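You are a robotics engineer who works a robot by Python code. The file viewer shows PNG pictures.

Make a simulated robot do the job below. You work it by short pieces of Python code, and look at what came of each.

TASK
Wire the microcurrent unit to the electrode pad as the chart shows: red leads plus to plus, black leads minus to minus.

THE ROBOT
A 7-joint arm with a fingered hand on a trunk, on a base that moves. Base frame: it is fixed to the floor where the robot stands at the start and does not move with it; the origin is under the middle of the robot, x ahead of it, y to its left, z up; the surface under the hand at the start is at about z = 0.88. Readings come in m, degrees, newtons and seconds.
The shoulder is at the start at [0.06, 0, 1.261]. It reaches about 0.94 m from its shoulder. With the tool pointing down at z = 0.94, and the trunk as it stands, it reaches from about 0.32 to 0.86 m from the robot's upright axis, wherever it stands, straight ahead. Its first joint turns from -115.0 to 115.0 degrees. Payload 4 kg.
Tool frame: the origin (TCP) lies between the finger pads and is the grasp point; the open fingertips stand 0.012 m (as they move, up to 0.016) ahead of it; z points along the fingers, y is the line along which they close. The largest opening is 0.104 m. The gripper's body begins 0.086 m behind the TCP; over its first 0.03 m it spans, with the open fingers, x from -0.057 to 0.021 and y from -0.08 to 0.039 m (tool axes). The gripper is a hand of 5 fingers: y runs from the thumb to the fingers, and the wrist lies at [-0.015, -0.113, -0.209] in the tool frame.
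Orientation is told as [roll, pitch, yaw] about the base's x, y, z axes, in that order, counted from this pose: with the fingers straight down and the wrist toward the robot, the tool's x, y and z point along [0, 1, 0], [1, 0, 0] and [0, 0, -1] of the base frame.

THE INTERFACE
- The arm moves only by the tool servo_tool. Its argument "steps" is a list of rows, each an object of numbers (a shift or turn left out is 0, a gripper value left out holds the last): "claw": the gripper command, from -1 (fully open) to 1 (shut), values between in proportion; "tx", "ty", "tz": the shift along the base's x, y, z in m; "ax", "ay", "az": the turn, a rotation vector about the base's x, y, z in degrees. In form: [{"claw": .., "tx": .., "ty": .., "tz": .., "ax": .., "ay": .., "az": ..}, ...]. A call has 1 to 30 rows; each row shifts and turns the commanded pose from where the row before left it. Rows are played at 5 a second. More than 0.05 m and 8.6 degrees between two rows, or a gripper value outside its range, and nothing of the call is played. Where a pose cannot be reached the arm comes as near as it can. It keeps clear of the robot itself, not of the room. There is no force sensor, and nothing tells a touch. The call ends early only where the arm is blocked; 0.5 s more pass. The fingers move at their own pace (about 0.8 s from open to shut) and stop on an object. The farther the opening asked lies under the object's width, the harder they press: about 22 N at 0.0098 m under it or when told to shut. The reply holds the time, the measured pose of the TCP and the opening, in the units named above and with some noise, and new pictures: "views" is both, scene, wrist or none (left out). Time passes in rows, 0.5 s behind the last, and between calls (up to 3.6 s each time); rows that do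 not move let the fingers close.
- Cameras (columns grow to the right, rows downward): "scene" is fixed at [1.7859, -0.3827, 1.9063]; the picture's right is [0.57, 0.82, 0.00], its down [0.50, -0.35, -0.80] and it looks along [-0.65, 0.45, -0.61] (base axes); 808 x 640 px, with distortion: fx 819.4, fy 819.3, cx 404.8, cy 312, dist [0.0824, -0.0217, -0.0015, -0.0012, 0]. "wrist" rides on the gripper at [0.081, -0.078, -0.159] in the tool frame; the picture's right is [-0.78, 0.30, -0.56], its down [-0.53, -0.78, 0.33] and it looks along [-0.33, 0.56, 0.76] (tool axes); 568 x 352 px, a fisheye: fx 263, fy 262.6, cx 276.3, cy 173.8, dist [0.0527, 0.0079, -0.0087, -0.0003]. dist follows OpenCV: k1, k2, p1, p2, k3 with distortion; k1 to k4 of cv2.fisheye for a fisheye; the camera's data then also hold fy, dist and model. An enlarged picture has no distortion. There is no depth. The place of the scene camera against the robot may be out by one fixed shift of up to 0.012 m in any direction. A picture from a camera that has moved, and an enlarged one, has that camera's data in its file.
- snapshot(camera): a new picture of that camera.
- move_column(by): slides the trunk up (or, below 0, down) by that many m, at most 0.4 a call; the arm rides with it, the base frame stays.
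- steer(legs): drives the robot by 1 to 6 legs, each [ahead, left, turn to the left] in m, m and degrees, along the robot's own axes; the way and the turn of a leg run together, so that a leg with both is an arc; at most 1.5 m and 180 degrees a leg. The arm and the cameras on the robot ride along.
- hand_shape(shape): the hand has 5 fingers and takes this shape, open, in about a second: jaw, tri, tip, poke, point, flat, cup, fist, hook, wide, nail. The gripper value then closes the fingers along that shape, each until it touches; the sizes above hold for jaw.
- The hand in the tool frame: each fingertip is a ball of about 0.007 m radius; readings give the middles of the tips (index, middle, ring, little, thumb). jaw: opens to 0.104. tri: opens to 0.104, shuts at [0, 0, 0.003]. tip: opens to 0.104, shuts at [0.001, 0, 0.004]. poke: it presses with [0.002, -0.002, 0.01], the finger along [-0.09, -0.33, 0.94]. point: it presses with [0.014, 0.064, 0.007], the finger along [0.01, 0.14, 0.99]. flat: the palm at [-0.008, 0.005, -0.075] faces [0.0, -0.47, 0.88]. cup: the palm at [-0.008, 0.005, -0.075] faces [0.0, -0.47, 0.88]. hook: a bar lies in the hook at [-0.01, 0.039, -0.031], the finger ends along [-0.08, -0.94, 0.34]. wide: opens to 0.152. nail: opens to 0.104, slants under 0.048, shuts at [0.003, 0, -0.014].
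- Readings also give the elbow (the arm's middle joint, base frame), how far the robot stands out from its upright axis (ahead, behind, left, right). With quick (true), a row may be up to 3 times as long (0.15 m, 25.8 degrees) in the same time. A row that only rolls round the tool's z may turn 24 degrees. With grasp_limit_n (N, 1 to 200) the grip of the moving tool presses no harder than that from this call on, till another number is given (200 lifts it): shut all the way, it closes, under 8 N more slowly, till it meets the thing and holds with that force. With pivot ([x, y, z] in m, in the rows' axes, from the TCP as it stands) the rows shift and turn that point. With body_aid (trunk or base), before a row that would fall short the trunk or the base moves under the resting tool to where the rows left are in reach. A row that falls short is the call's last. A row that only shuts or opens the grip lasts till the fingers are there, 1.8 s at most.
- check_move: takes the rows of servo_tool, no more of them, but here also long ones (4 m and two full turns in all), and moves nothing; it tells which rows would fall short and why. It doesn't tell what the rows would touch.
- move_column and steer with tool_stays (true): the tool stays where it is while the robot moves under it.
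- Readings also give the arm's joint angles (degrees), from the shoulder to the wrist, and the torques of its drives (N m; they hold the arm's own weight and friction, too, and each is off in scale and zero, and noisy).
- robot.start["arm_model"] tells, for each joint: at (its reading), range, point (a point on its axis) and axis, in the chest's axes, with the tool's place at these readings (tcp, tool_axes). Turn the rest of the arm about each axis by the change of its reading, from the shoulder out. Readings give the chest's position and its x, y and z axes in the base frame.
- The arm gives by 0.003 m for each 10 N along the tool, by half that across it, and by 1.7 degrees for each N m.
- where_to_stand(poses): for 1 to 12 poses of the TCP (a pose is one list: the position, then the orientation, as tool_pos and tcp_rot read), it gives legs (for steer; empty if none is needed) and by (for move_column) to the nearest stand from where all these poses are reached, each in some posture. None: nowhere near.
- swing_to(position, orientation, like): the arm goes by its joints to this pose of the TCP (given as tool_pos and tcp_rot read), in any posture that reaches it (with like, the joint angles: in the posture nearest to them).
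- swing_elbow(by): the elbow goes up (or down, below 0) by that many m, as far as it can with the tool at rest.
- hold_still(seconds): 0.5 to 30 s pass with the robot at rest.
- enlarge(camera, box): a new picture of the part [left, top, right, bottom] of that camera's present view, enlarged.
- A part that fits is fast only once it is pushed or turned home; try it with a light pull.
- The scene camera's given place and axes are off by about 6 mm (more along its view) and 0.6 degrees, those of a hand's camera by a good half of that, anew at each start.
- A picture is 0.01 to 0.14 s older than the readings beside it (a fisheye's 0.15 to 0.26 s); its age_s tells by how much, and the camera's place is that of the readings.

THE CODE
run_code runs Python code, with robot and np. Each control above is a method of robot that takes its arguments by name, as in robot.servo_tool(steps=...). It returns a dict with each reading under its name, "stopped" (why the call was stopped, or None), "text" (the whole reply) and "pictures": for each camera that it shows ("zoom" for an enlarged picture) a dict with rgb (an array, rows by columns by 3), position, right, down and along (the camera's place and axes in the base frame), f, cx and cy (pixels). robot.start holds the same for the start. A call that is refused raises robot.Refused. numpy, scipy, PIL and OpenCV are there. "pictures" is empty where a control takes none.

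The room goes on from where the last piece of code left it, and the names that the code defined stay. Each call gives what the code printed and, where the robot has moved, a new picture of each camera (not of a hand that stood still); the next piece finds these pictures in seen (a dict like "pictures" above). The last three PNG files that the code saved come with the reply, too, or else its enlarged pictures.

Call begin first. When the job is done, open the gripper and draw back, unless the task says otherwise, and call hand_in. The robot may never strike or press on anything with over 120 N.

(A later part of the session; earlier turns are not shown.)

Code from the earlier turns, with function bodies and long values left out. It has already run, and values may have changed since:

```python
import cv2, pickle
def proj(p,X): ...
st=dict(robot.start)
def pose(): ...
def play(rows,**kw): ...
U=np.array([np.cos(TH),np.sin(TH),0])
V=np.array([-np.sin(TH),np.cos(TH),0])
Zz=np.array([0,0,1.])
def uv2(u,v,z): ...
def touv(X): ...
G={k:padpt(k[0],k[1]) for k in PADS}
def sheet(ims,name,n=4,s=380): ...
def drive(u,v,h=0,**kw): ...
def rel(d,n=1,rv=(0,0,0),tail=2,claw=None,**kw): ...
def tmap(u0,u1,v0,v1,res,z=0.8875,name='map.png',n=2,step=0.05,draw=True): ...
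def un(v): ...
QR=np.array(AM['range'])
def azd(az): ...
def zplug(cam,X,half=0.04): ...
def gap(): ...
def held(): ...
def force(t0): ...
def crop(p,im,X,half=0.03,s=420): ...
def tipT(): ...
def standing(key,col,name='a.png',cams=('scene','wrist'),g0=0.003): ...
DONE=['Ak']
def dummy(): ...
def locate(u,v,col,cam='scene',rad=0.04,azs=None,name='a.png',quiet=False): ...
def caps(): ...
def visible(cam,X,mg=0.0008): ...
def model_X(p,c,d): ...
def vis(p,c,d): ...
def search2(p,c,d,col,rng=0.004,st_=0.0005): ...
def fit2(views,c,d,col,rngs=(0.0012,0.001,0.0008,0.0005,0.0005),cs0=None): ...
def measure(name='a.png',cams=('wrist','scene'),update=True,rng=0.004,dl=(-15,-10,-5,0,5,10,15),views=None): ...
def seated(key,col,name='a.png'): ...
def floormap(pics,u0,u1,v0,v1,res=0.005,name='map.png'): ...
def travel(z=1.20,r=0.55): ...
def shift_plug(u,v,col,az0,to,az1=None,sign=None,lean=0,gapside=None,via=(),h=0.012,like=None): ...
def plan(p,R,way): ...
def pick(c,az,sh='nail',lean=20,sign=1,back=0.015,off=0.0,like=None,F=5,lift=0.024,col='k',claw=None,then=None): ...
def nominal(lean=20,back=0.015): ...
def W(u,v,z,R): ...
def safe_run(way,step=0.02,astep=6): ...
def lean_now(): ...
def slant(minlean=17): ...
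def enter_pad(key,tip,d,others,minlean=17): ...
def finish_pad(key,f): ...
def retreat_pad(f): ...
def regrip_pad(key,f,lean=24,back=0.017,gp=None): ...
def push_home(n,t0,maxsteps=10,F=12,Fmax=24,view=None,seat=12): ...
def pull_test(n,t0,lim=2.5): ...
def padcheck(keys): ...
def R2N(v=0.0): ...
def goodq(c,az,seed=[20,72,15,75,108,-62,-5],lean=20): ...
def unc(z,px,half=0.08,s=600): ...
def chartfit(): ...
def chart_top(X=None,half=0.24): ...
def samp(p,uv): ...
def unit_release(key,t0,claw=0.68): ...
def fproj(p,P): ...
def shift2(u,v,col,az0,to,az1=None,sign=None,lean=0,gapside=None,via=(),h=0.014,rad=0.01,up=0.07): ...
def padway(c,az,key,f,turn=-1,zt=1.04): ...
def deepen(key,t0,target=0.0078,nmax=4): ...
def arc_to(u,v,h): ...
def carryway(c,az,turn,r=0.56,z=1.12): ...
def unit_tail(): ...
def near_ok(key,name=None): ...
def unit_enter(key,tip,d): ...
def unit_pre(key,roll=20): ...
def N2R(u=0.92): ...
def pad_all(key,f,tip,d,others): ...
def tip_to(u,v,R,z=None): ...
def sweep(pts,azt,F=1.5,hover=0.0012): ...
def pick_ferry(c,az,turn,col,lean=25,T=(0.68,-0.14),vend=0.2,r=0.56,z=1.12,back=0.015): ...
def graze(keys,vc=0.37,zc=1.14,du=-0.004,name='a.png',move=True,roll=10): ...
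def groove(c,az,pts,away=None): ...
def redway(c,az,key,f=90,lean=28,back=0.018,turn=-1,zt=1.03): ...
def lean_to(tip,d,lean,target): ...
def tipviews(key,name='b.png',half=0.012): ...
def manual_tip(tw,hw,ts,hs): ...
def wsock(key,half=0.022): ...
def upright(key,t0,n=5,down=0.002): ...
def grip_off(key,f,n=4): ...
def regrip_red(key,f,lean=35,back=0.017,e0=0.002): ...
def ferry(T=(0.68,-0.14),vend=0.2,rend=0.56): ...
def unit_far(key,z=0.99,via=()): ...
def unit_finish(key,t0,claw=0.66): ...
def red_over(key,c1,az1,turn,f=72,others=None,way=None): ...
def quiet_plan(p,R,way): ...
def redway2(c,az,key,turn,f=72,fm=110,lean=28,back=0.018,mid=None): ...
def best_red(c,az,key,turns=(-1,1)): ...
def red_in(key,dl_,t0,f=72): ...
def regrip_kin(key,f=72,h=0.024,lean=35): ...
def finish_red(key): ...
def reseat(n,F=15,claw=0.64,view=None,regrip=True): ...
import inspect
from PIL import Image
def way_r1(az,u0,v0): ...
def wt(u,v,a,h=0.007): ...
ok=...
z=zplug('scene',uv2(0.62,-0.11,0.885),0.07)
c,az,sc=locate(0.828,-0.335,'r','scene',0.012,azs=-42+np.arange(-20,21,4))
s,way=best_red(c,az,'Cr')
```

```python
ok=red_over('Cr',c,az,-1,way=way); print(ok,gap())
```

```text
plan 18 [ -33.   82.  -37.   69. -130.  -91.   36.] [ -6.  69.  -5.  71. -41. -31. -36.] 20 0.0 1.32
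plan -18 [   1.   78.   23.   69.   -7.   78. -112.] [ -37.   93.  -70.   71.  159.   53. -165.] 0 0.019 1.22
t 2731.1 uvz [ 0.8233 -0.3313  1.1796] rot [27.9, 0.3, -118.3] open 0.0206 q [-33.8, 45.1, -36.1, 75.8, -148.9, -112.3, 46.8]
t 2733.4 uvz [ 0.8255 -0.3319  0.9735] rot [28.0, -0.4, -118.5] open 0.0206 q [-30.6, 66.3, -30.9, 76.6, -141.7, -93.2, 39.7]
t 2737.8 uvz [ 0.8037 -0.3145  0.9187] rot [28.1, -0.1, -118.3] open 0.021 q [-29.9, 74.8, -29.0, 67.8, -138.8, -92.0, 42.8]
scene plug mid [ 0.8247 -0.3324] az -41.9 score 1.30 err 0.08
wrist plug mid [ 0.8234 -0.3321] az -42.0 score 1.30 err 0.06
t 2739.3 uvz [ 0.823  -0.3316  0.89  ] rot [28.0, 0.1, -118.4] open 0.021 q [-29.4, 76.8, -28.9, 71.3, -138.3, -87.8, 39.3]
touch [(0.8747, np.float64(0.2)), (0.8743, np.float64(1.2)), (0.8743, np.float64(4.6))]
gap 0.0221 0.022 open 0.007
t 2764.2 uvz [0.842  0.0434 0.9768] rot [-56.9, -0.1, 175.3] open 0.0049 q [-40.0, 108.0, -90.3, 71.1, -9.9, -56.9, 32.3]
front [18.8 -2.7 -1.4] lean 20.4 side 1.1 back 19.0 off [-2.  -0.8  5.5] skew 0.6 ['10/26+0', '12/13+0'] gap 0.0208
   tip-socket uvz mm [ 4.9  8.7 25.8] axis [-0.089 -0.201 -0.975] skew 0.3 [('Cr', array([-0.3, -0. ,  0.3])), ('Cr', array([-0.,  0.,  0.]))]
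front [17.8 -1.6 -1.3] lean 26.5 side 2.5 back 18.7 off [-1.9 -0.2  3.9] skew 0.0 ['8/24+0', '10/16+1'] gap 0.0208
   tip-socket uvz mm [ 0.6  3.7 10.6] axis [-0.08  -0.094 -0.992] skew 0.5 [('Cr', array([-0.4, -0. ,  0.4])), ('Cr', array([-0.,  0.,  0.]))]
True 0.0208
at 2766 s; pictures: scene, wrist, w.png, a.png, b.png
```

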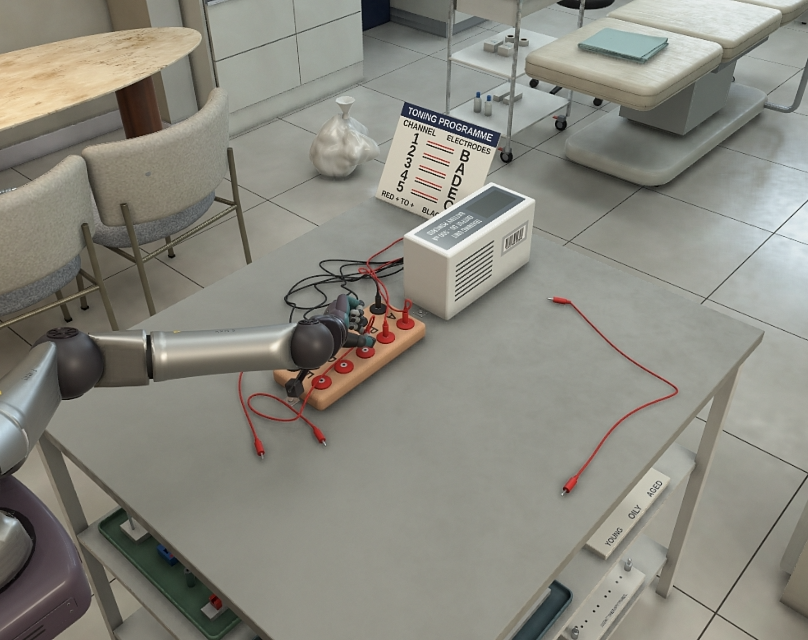

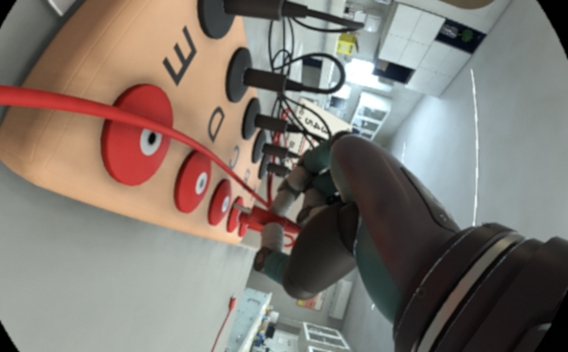

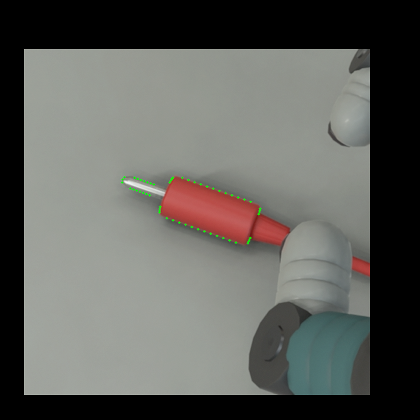

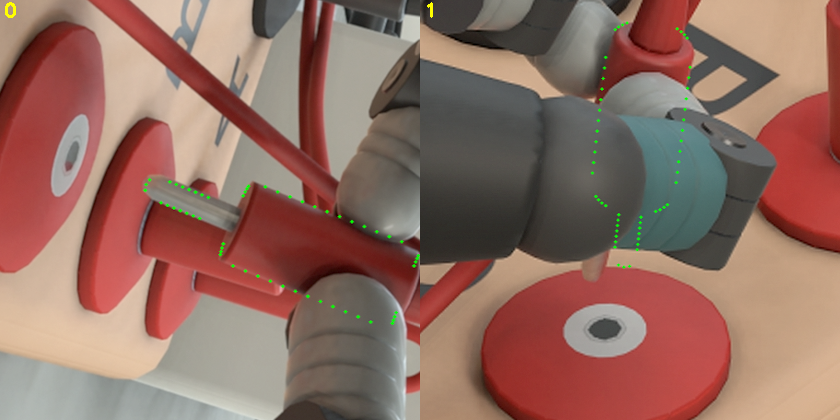

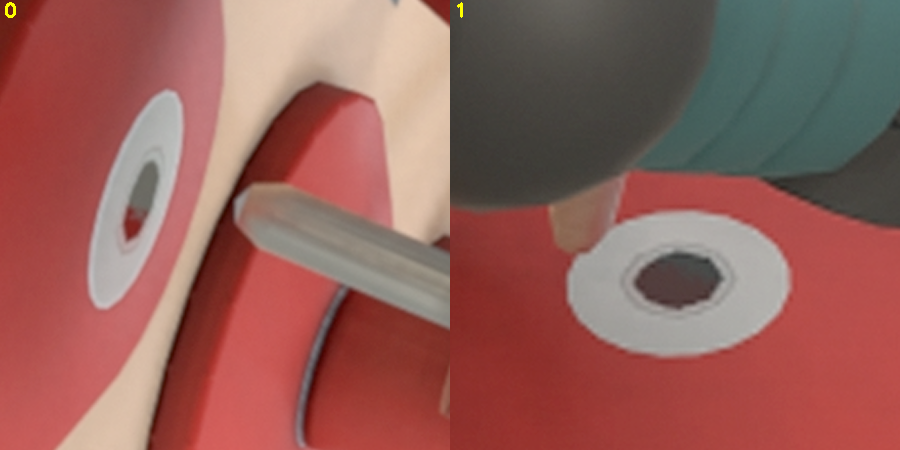

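```python
dl_=manual_tip((238,207),(140,200),(128,247),(229,280)); print(st['elbow'])
t0=np.array(st['joint torques']); lat=dl_-dl_[2]*Zz
rel(-0.85*lat-(dl_[2]-0.0014)*Zz,3,tail=3); tipviews('Cr'); print(touv(force(t0)).round(1),gap())
```

```text
tip-hole uvz mm [-0.22 -7.37  7.07] res px [-2.8  1.4 -1.5 -2.8] sv [26.8 24.8  9.5]
[0.7967, -0.2811, 1.1329]
[-0.2 -2.7  0.5] 0.0208
at 2768 s; pictures: scene, wrist, b.png
```

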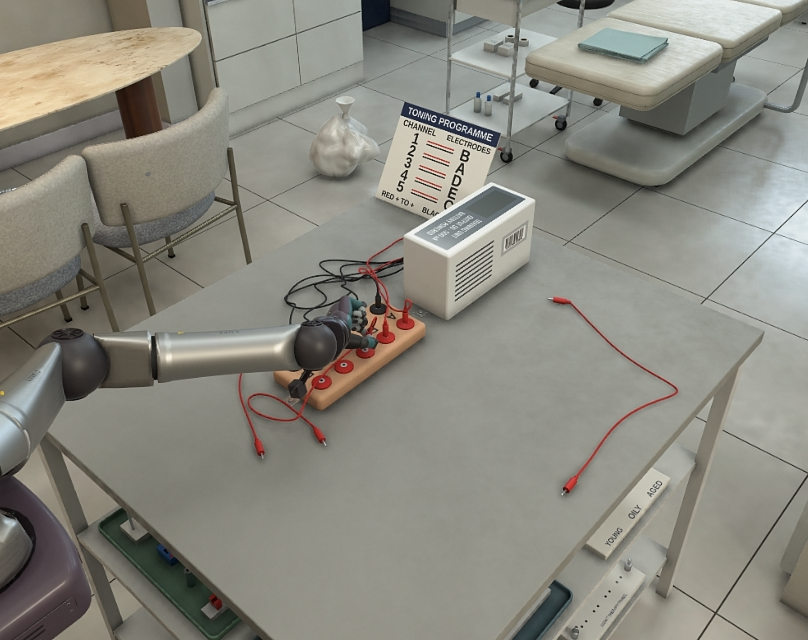

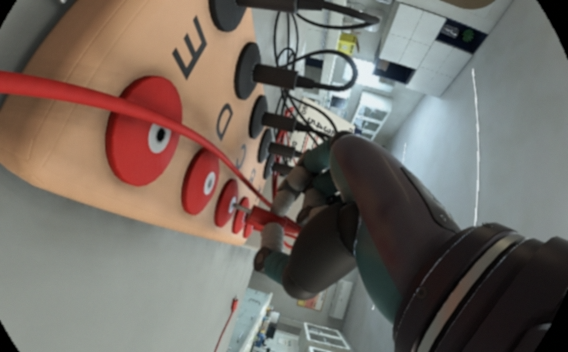

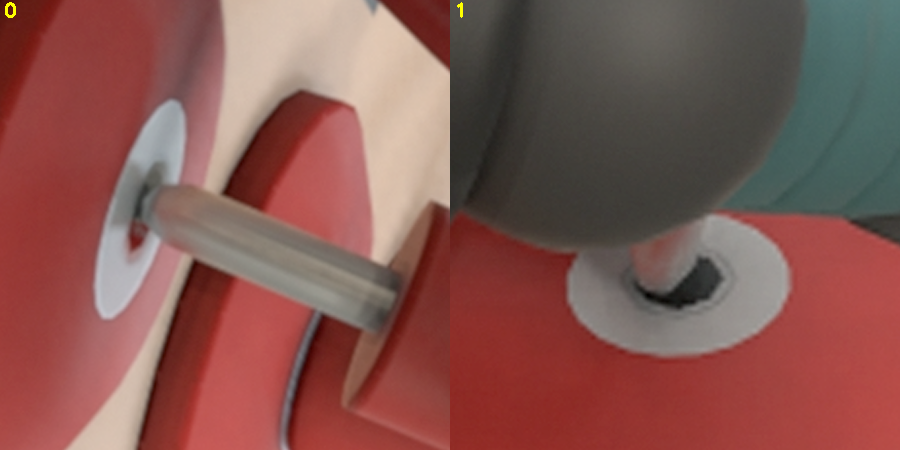

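```python
dl_=manual_tip((147,207),(143,209),(209,285),(229,281))
gp=red_in('Cr',dl_,t0); print(gp,gap())
```

```text
tip-hole uvz mm [-0.03 -1.45  0.56] res px [ 0.9 -0.5  0.5  0.9] sv [26.8 24.7  9.7]
[-0.1 -2.5  1.8] 0.0208 [-2.6 -3.1  0. ]
[0.  0.2 2.3] 0.0213
[0.1 0.8 2.6] 0.0213
[0.3 1.  2.7] 0.0213
[0.4 0.1 3.8] 0.0213
Cr shoulder gap mm [11.2] axis [-0.023 -0.119 -0.993] ['12/29+5']
[0.4 1.9 3.9] 0.0213
Cr shoulder gap mm [10.7] axis [-0.032  0.071 -0.997] ['13/32+4']
[ 0.5 -1.1  5.6] 0.0213
Cr shoulder gap mm [9.0] axis [-0.031 -0.098 -0.995] ['13/32+5']
[ 0.7 -1.2  5.4] 0.0213
Cr shoulder gap mm [10.8] axis [-0.056  0.118 -0.991] ['12/31+6']
[ 0.7 -1.2  5.2] 0.020900000000000002
grip centre: along f 0.1, left 2.7, up 23.3 mm
0.0108 0.0201
at 2775 s; pictures: scene, wrist, a.png, b.png
```

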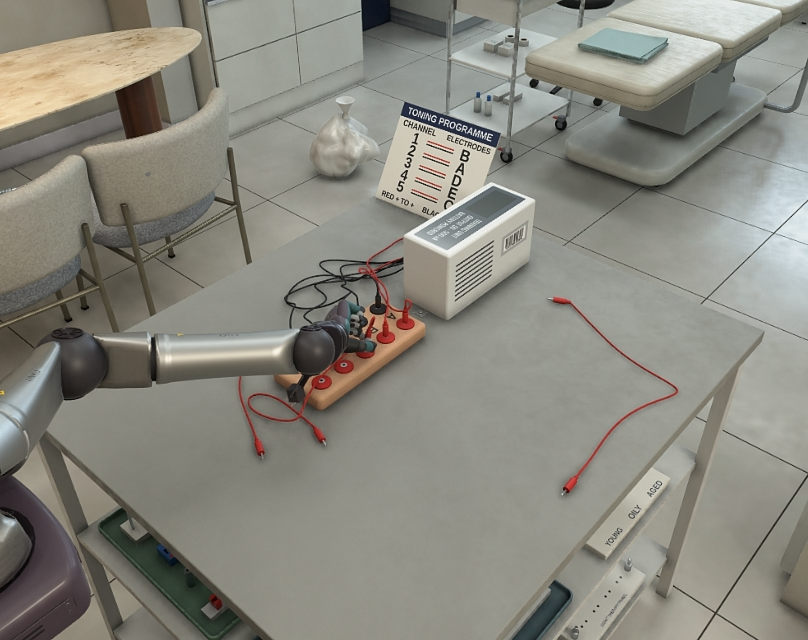

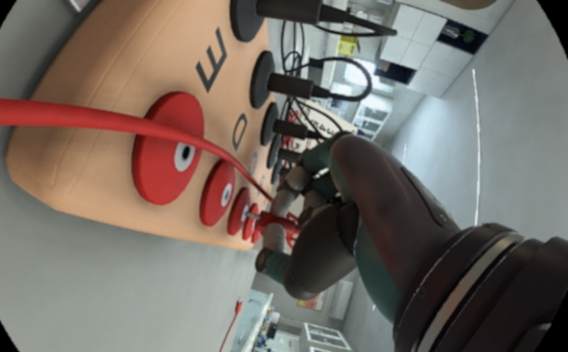

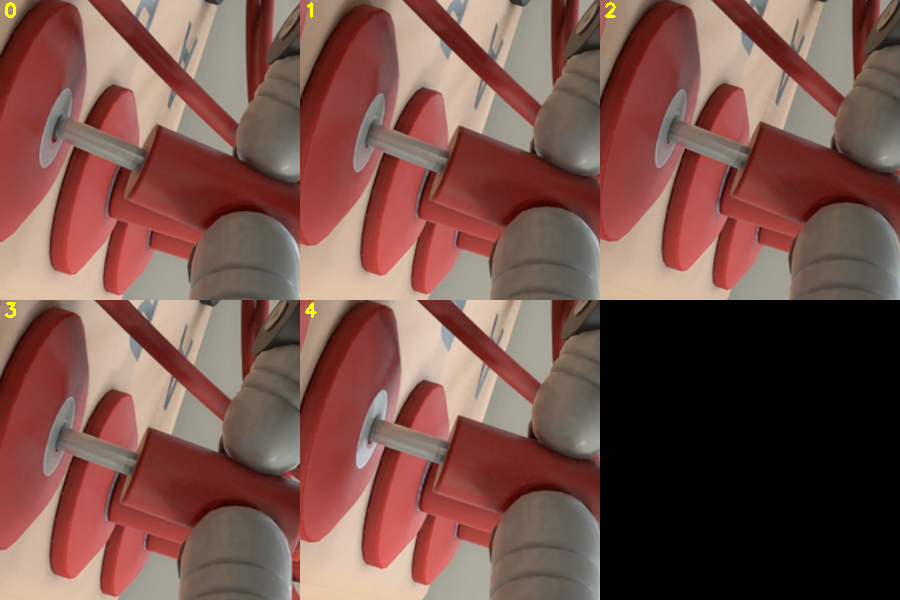

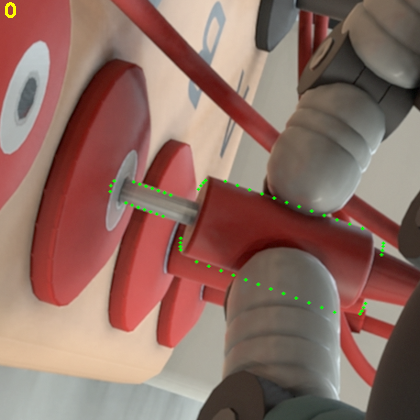

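```python
def vertview(key,half=0.022,name='a.png'):
    ims=[]
    for cam in ('wrist','scene'):
        X=G[key]+0.016*Zz; z=zplug(cam,X,half+0.012); im=z['rgb'].copy()
        for s_ in (-0.006,0,0.006):
            e=un(np.cross(X-z['position'],Zz)); uv=proj(z,np.array([G[key]+s_*e+h*Zz for h in np.arange(0,0.04,0.002)]))
            for a_,b_ in uv: cv2.circle(im,(int(round(a_)),int(round(b_))),1,(0,255,0),-1)
        ims.append(crop(z,im,X,half,450))
    sheet(ims,name,n=2,s=450)
import cv2
vertview('Cr'); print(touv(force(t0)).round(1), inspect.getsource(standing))
```

```text
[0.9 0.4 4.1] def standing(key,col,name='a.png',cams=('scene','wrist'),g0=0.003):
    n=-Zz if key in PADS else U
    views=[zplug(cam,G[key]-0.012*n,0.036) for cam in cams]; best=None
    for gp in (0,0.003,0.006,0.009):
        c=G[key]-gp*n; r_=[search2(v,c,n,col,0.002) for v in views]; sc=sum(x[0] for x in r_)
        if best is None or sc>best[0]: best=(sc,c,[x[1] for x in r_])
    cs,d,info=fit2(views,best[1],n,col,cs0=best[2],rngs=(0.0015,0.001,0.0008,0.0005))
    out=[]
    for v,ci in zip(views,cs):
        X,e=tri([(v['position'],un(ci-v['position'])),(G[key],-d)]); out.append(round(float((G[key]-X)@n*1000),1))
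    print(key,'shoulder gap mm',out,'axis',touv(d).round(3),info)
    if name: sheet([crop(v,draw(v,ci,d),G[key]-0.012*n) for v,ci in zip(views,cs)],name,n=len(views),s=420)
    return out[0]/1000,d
at 2775 s; pictures: a.png
```

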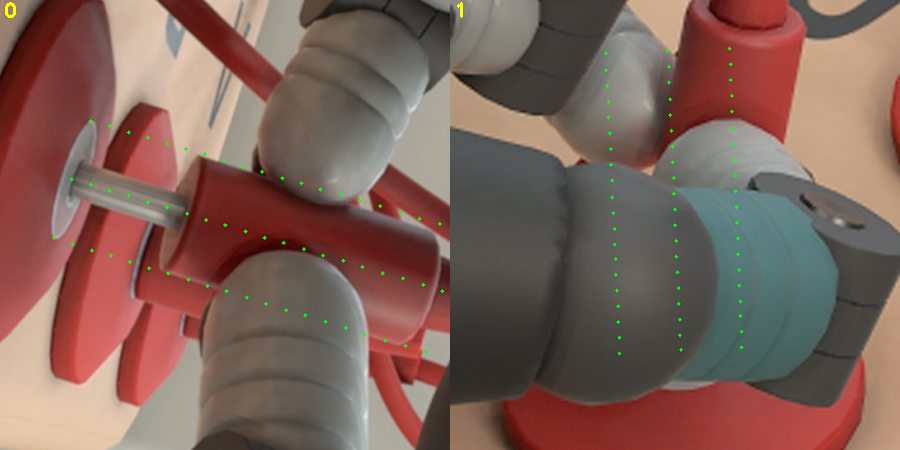

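```python
rel(0.0010*Zz,1,tail=1); print(touv(force(t0)).round(1),gap())
for i in range(5):
    rel(-0.0013*azd(97),1,tail=1); print(touv(force(t0)).round(1),gap())
    if gap()<0.019: break
vertview('Cr'); grip_off('Cr',72,2)
```

```text
[ 0.4 -1.   3.4] 0.0201
[0.2 1.5 2.5] 0.0201
[0.2 1.2 2.7] 0.0201
[0.2 0.9 2.2] 0.02
[-0.  -1.6  1.2] 0.02
[-0.   0.7  1.6] 0.02
grip centre: along f -5.2, left -2.5, up 21.4 mm
at 2780 s; pictures: scene, wrist, a.png
```

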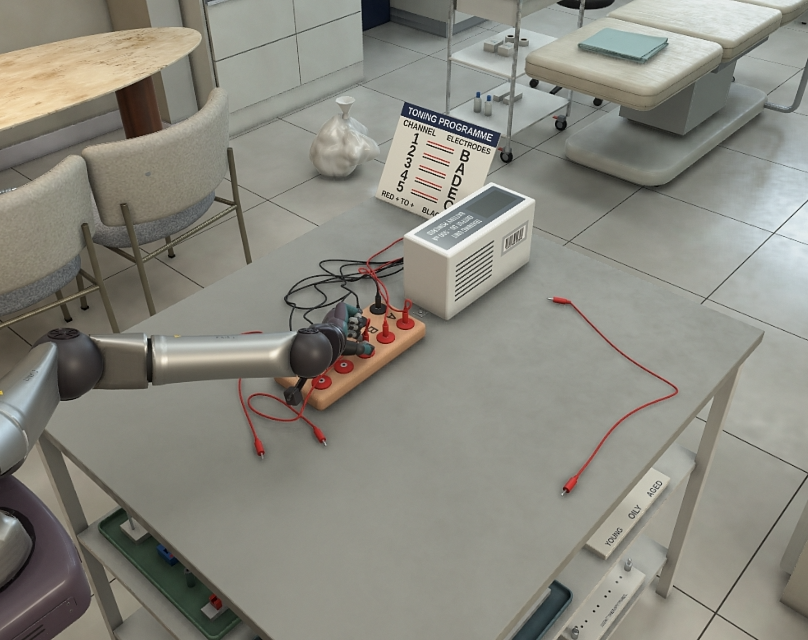

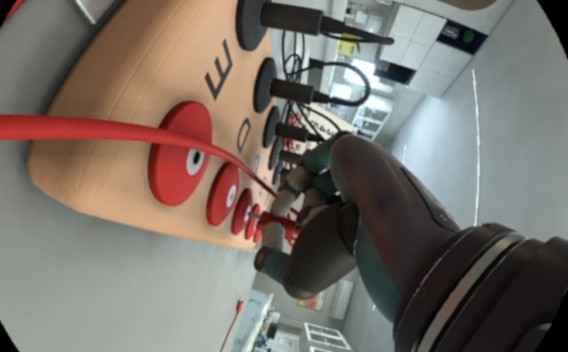

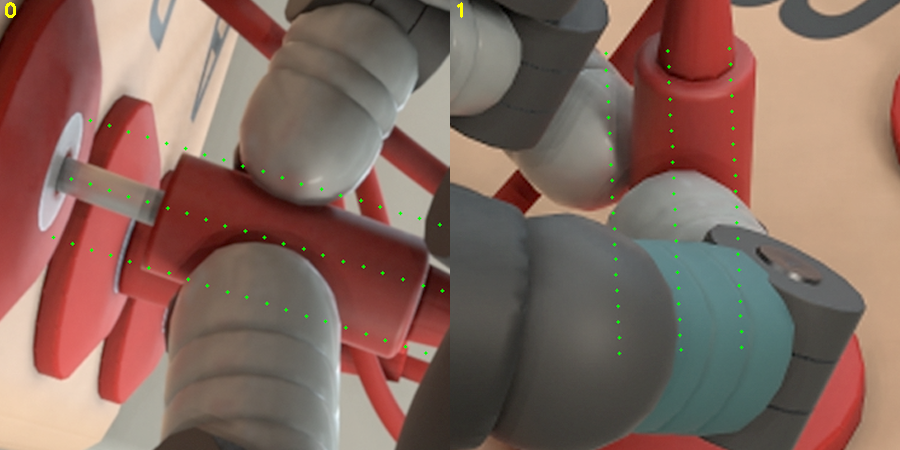

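```python
rel(-0.0013*U-0.0005*V,1,tail=1); print(touv(force(t0)).round(1),gap())
for i in range(3):
    rel(-0.001*Zz,1,tail=1); f=touv(force(t0)); print(f.round(1),gap())
    if gap()<0.0195 or f[2]>3.8: break
vertview('Cr'); grip_off('Cr',72,2)
```

```text
[-0.1 -0.1  0.2] 0.020499999999999997
[-0.1 -2.   2.5] 0.020499999999999997
[ 0.1 -0.4  2.5] 0.0207
[ 0.  -1.6  3.2] 0.0207
grip centre: along f -6.2, left -0.4, up 20.5 mm
at 2784 s; pictures: scene, wrist, a.png
```

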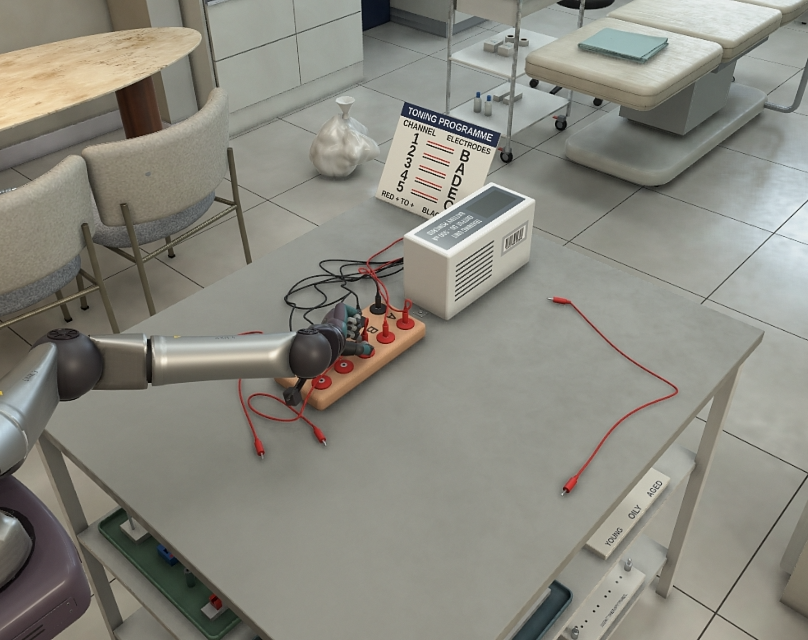

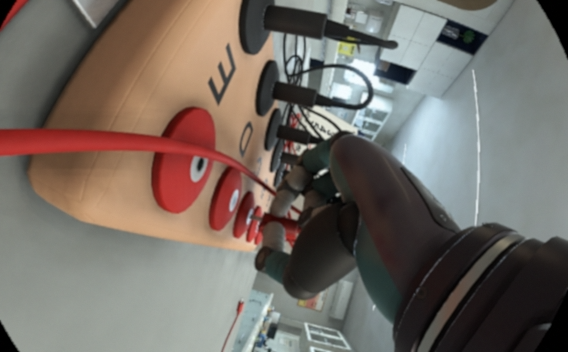

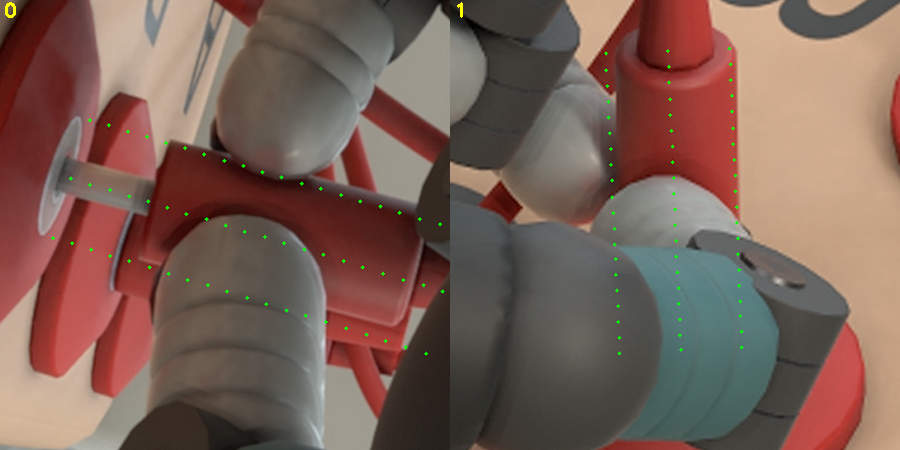

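```python
rel(0.0005*U,1,tail=0)
for i in range(3):
    rel(-0.001*Zz,1,tail=1); f=touv(force(t0)); print(f.round(1),gap())
    if gap()<0.0195 or f[2]>4.6: break
vertview('Cr'); grip_off('Cr',72,2)
```

```text
[-0.2  0.   3.5] 0.0208
[-0.4 -0.4  2.2] 0.0201
[ 0.2 -2.7  3.9] 0.0201
grip centre: along f -7.2, left -0.7, up 17.1 mm
at 2787 s; pictures: scene, wrist, a.png
```

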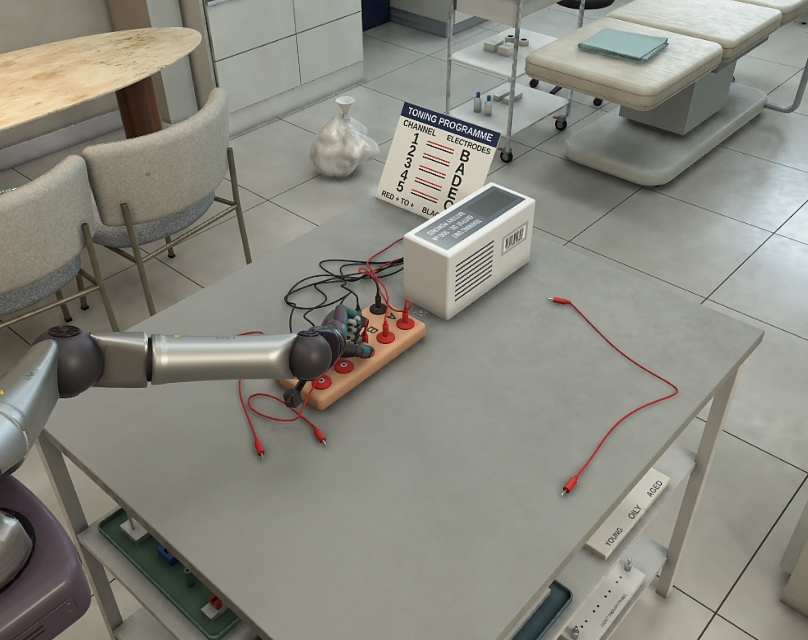

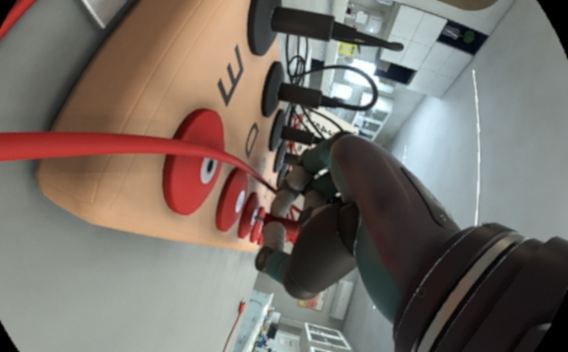

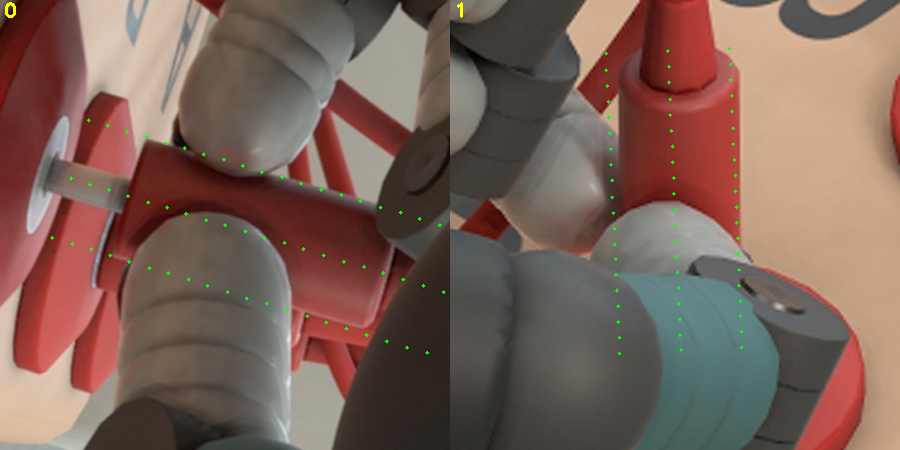

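```python
ok=regrip_kin('Cr'); print(ok); vertview('Cr')
```

```text
grip centre: along f -7.2, left -0.8, up 17.1 mm
grip centre: along f -0.1, left -0.6, up 23.5 mm
gap 0.022
True
at 2795 s; pictures: scene, wrist, a.png
```

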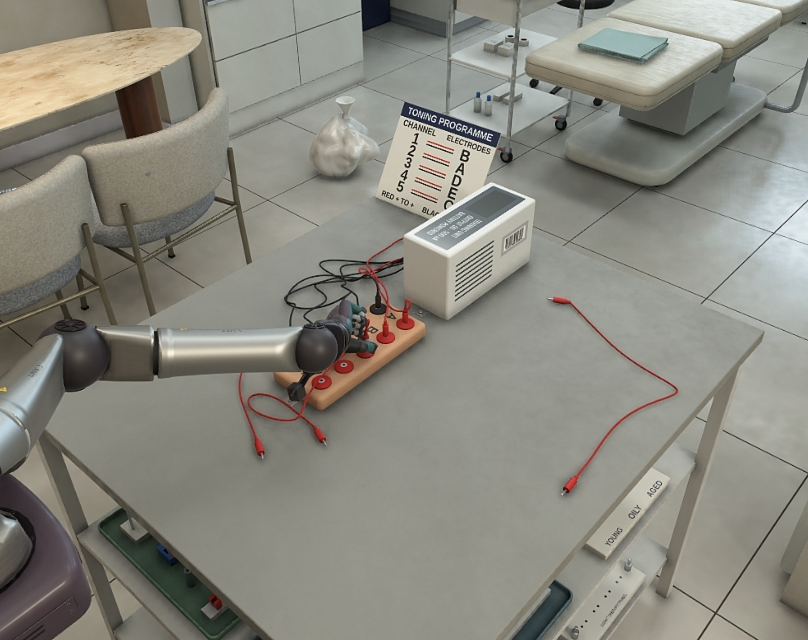

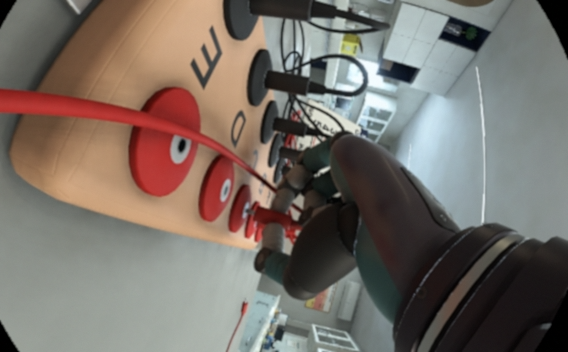

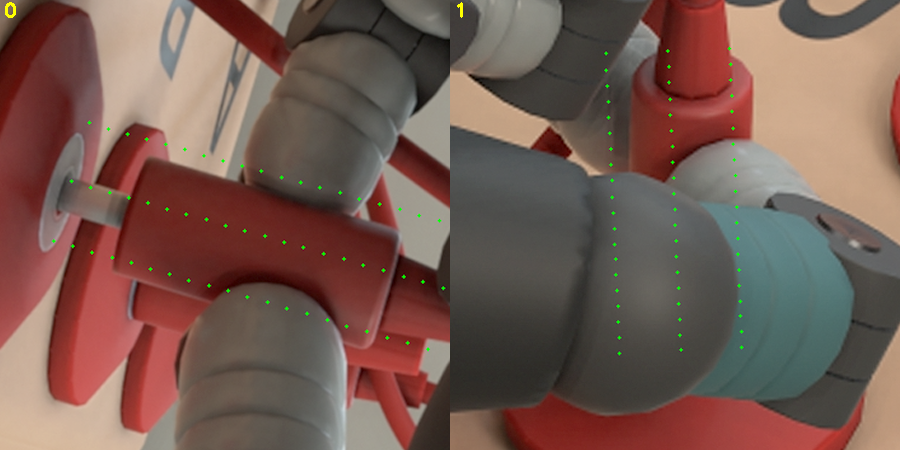

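```python
rel(-0.0006*azd(45),1,tail=1)
okp=finish_red('Cr'); print(okp); vertview('Cr',name='b.png')
```

```text
push [(0.4, 3.4, 20.9), (2.2, 6.2, 20.9), (2.7, 7.8, 20.9), (3.3, 11.2, 21.3), (4.0, 12.2, 21.3), (5.3, 12.2, 20.1), (6.6, 14.6, 21.8), (8.4, 16.5, 21.8), (8.2, 17.5, 21.1)]
pull [(0.2, 15.6), (0.0, 12.9), (-0.5, 9.3), (1.4, 9.0), (0.7, 5.9), (0.2, 3.5), (-1.2, 1.9), (-1.4, 2.5), (-1.6, -0.2), (-1.8, -2.8)] gap 0.0208
True
at 2809 s; pictures: scene, wrist, a.png, b.png
```

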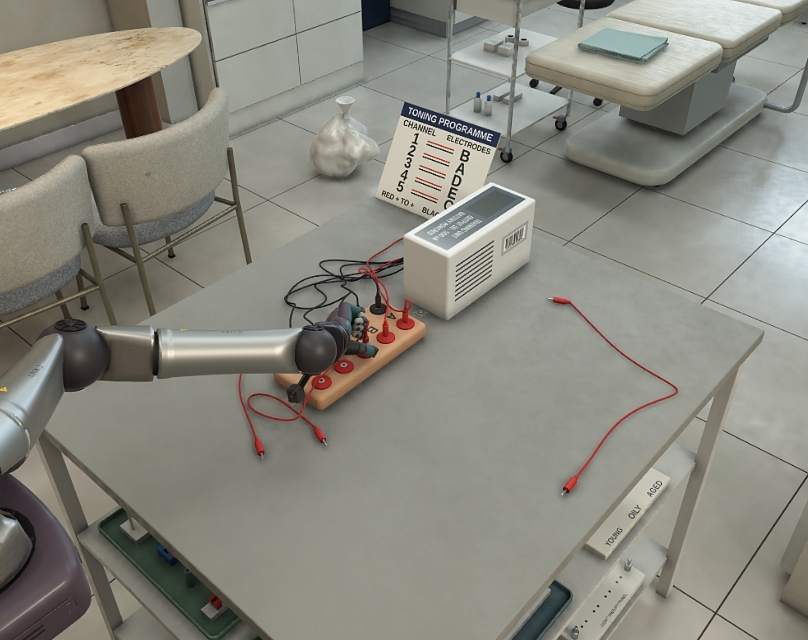

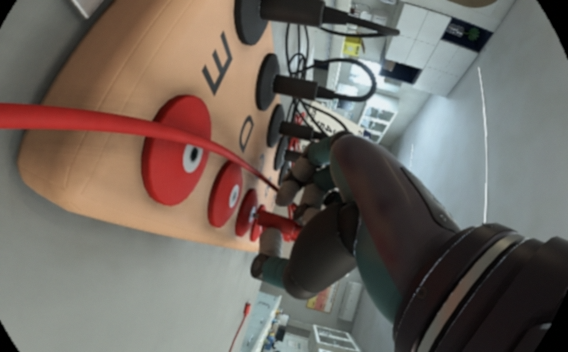

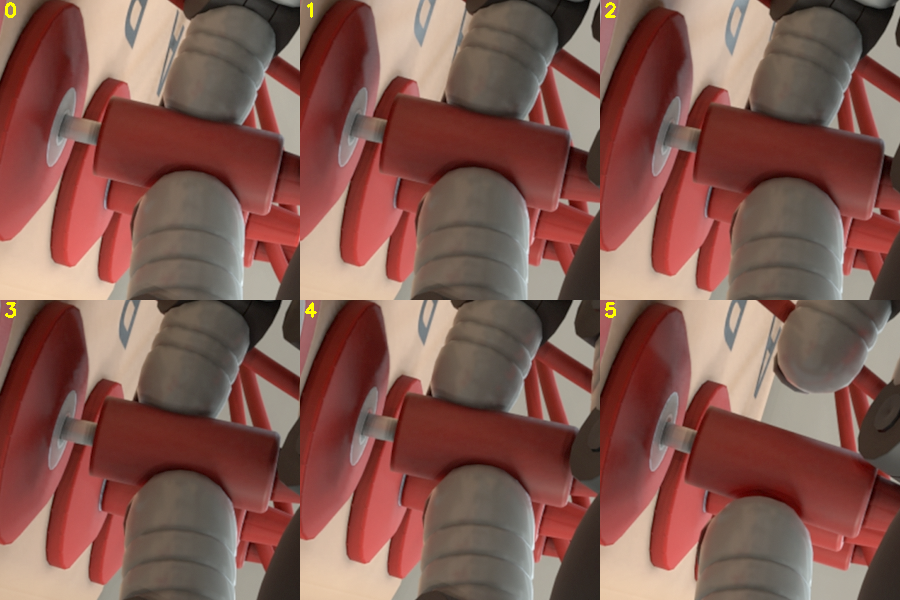

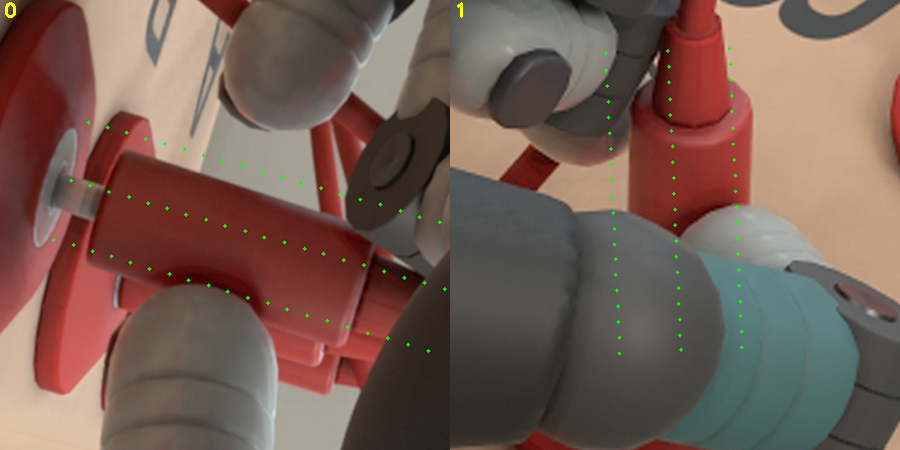

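```python
def push2(key,F=12,Fmax=22,nmax=10,f=72,kl=0.00045,step=0.0018):
    t0=np.array(st['joint torques']); ims=[]; log=[]; p0=pose()[0]
    play([{'claw':1.0},{},{}],grasp_limit_n=F); fl=force(t0); ims.append(wsock(key)); fm=0; snap_=False
    for i in range(nmax):
        side=np.clip((fl@U)*kl,-0.0009,0.0009)
        rel(-step*Zz+side*U,1,tail=1); fl=force(t0); log.append((round(float((p0-pose()[0])[2]*1000),1),touv(fl).round(1).tolist(),round(gap()*1000,1))); ims.append(wsock(key))
        if not held() or fl[2]>Fmax: break
        if snap_ and fl[2]>15: break
        if fm>5.5 and fl[2]<fm-2.5: snap_=True; log.append('snap')
        fm=max(fm,fl[2])
    print(log); sheet(ims[-6:] if len(ims)>6 else ims,'a.png',n=3,s=300); return t0
o=grip_off('Cr',72,3)
rel((-0.0004-o@azd(72))*azd(72)+(0.021-o[2])*Zz,2); tA=np.array(st['joint torques']); play([{'claw':1.0},{},{}],grasp_limit_n=5); grip_off('Cr',72,3); print(gap(),touv(force(tA)).round(1))
vertview('Cr',name='b.png')
```

```text
grip centre: along f -1.3, left 2.1, up 18.1 mm
grip centre: along f 1.9, left -0.8, up 19.2 mm
0.022 [1.2 1.9 1. ]
at 2815 s; pictures: scene, wrist, b.png
```

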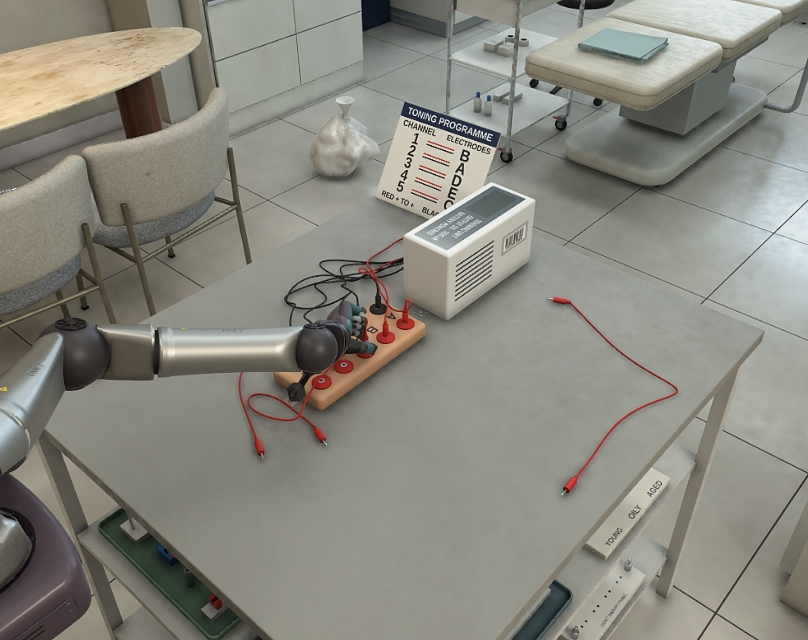

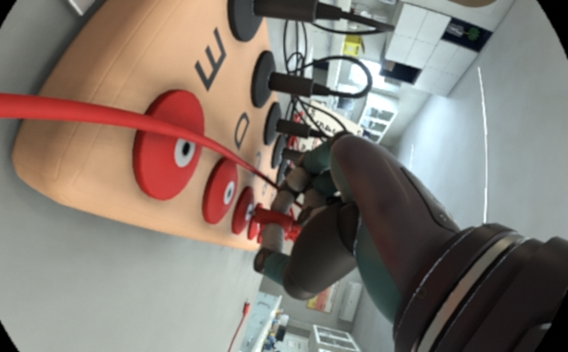

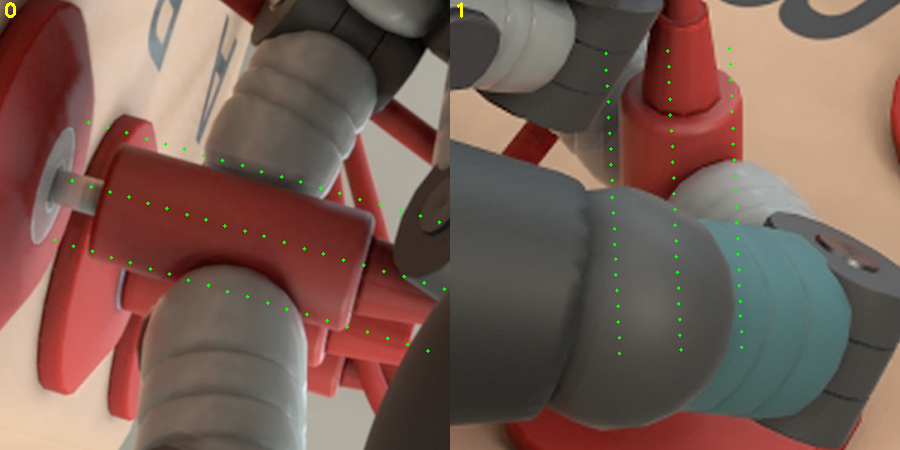

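```python
rel(0.0006*U,1,tail=1)
t0=push2('Cr',F=14,Fmax=22); vertview('Cr',name='b.png')
```

```text
[(1.6, [-0.2, -0.5, 3.4], 21.3), (1.9, [-0.6, 2.7, 4.9], 21.2), (2.2, [-0.1, 1.0, 8.4], 20.0), (1.5, [0.5, 1.7, 10.9], 19.8), (3.1, [-0.2, 2.7, 14.0], 20.3), (3.3, [0.1, 5.7, 14.5], 20.3), (3.8, [0.3, 2.7, 15.8], 19.4), (7.0, [-0.1, 1.2, 13.3], 20.7), (7.2, [0.5, 3.3, 14.2], 20.7), (8.5, [-0.7, 2.4, 18.0], 20.1)]
at 2822 s; pictures: scene, wrist, a.png, b.png
```

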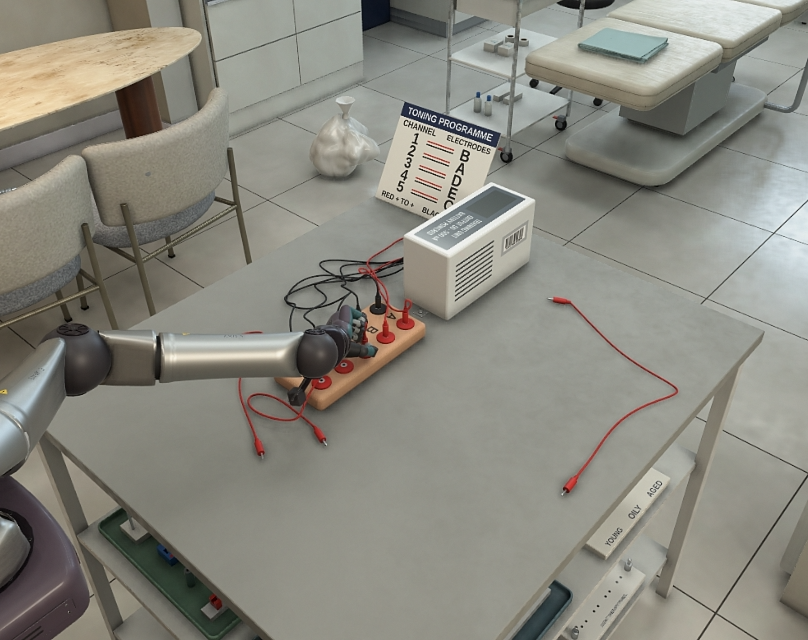

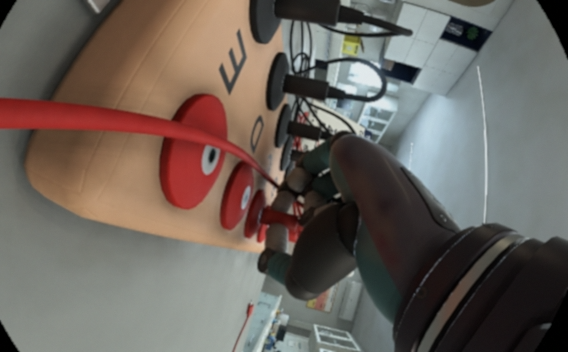

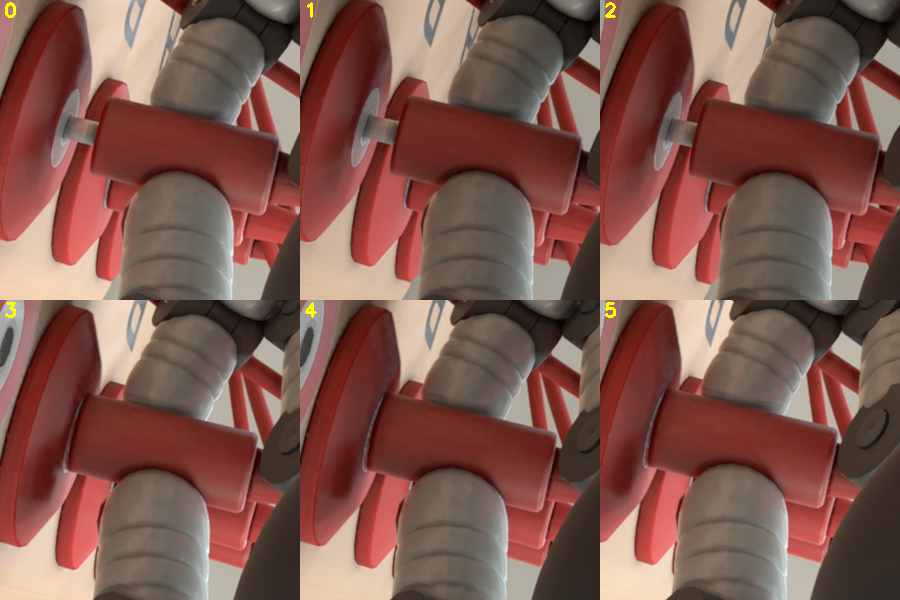

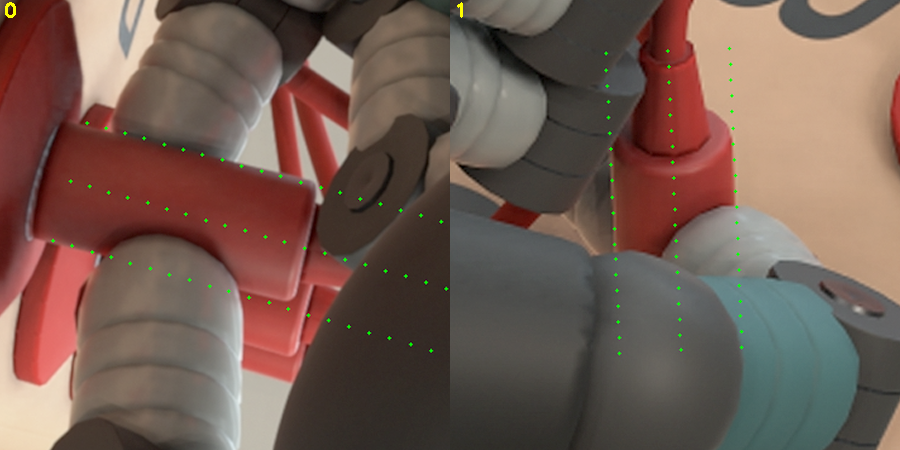

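```python
okp=pull_test(-Zz,t0); play([{'claw':0.64},{},{}]); print(okp); vertview('Cr',name='b.png')
retreat_pad(92)
```

```text
pull [(0.1, 14.2), (-0.1, 12.6), (-0.4, 10.7), (-0.1, 7.6), (-0.4, 5.2), (-0.9, 3.1), (-1.2, 1.2), (-1.4, 0.4), (-2.6, -0.1), (-2.6, -3.5)] gap 0.0209
True
at 2832 s; pictures: scene, wrist, b.png
```

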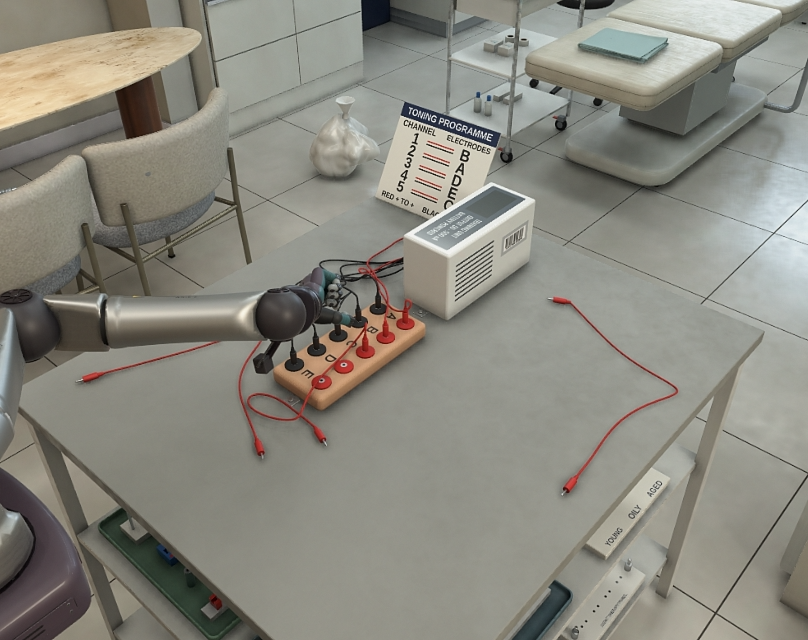

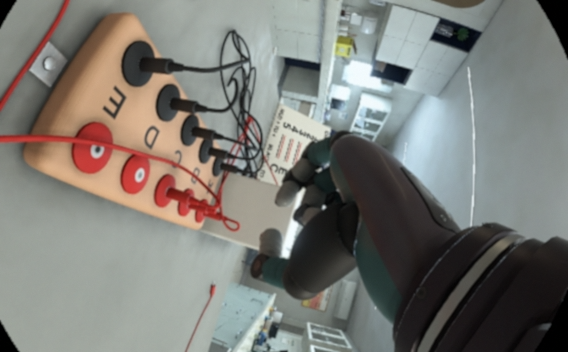

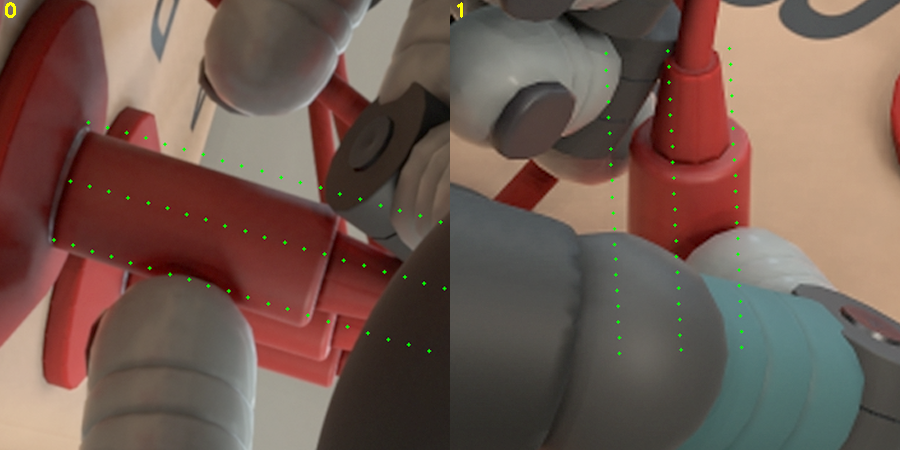

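```python
rel(0.14*Zz-0.08*V,5); travel(r=0.42,z=1.25); print(padcheck(['Ar','Br','Cr'])); DONE.append('Cr')
tmap(0.42,1.05,-0.46,0.1,0.0008)
z=zplug('scene',uv2(0.87,-0.2,0.885),0.09); Image.fromarray(z['rgb']).save('a.png')
```

```text
t 2839.1 uvz [ 0.9329 -0.3422  1.2491] rot [-0.1, -0.1, 103.5] open 0.0192 q [3.5, -12.3, -0.7, 125.4, 4.7, 29.9, -7.5]
Ar shoulder gap mm [-0.4] axis [ 0.015 -0.014 -1.   ] ['18/40+0']
Br shoulder gap mm [-0.3] axis [ 0.007  0.001 -1.   ] ['22/40+0']
Cr shoulder gap mm [-0.3] axis [-0.019 -0.009 -1.   ] ['22/40+0']
[-0.0004, -0.0003, -0.0003]
at 2839 s; pictures: scene, wrist, c.png, map.png, a.png
```

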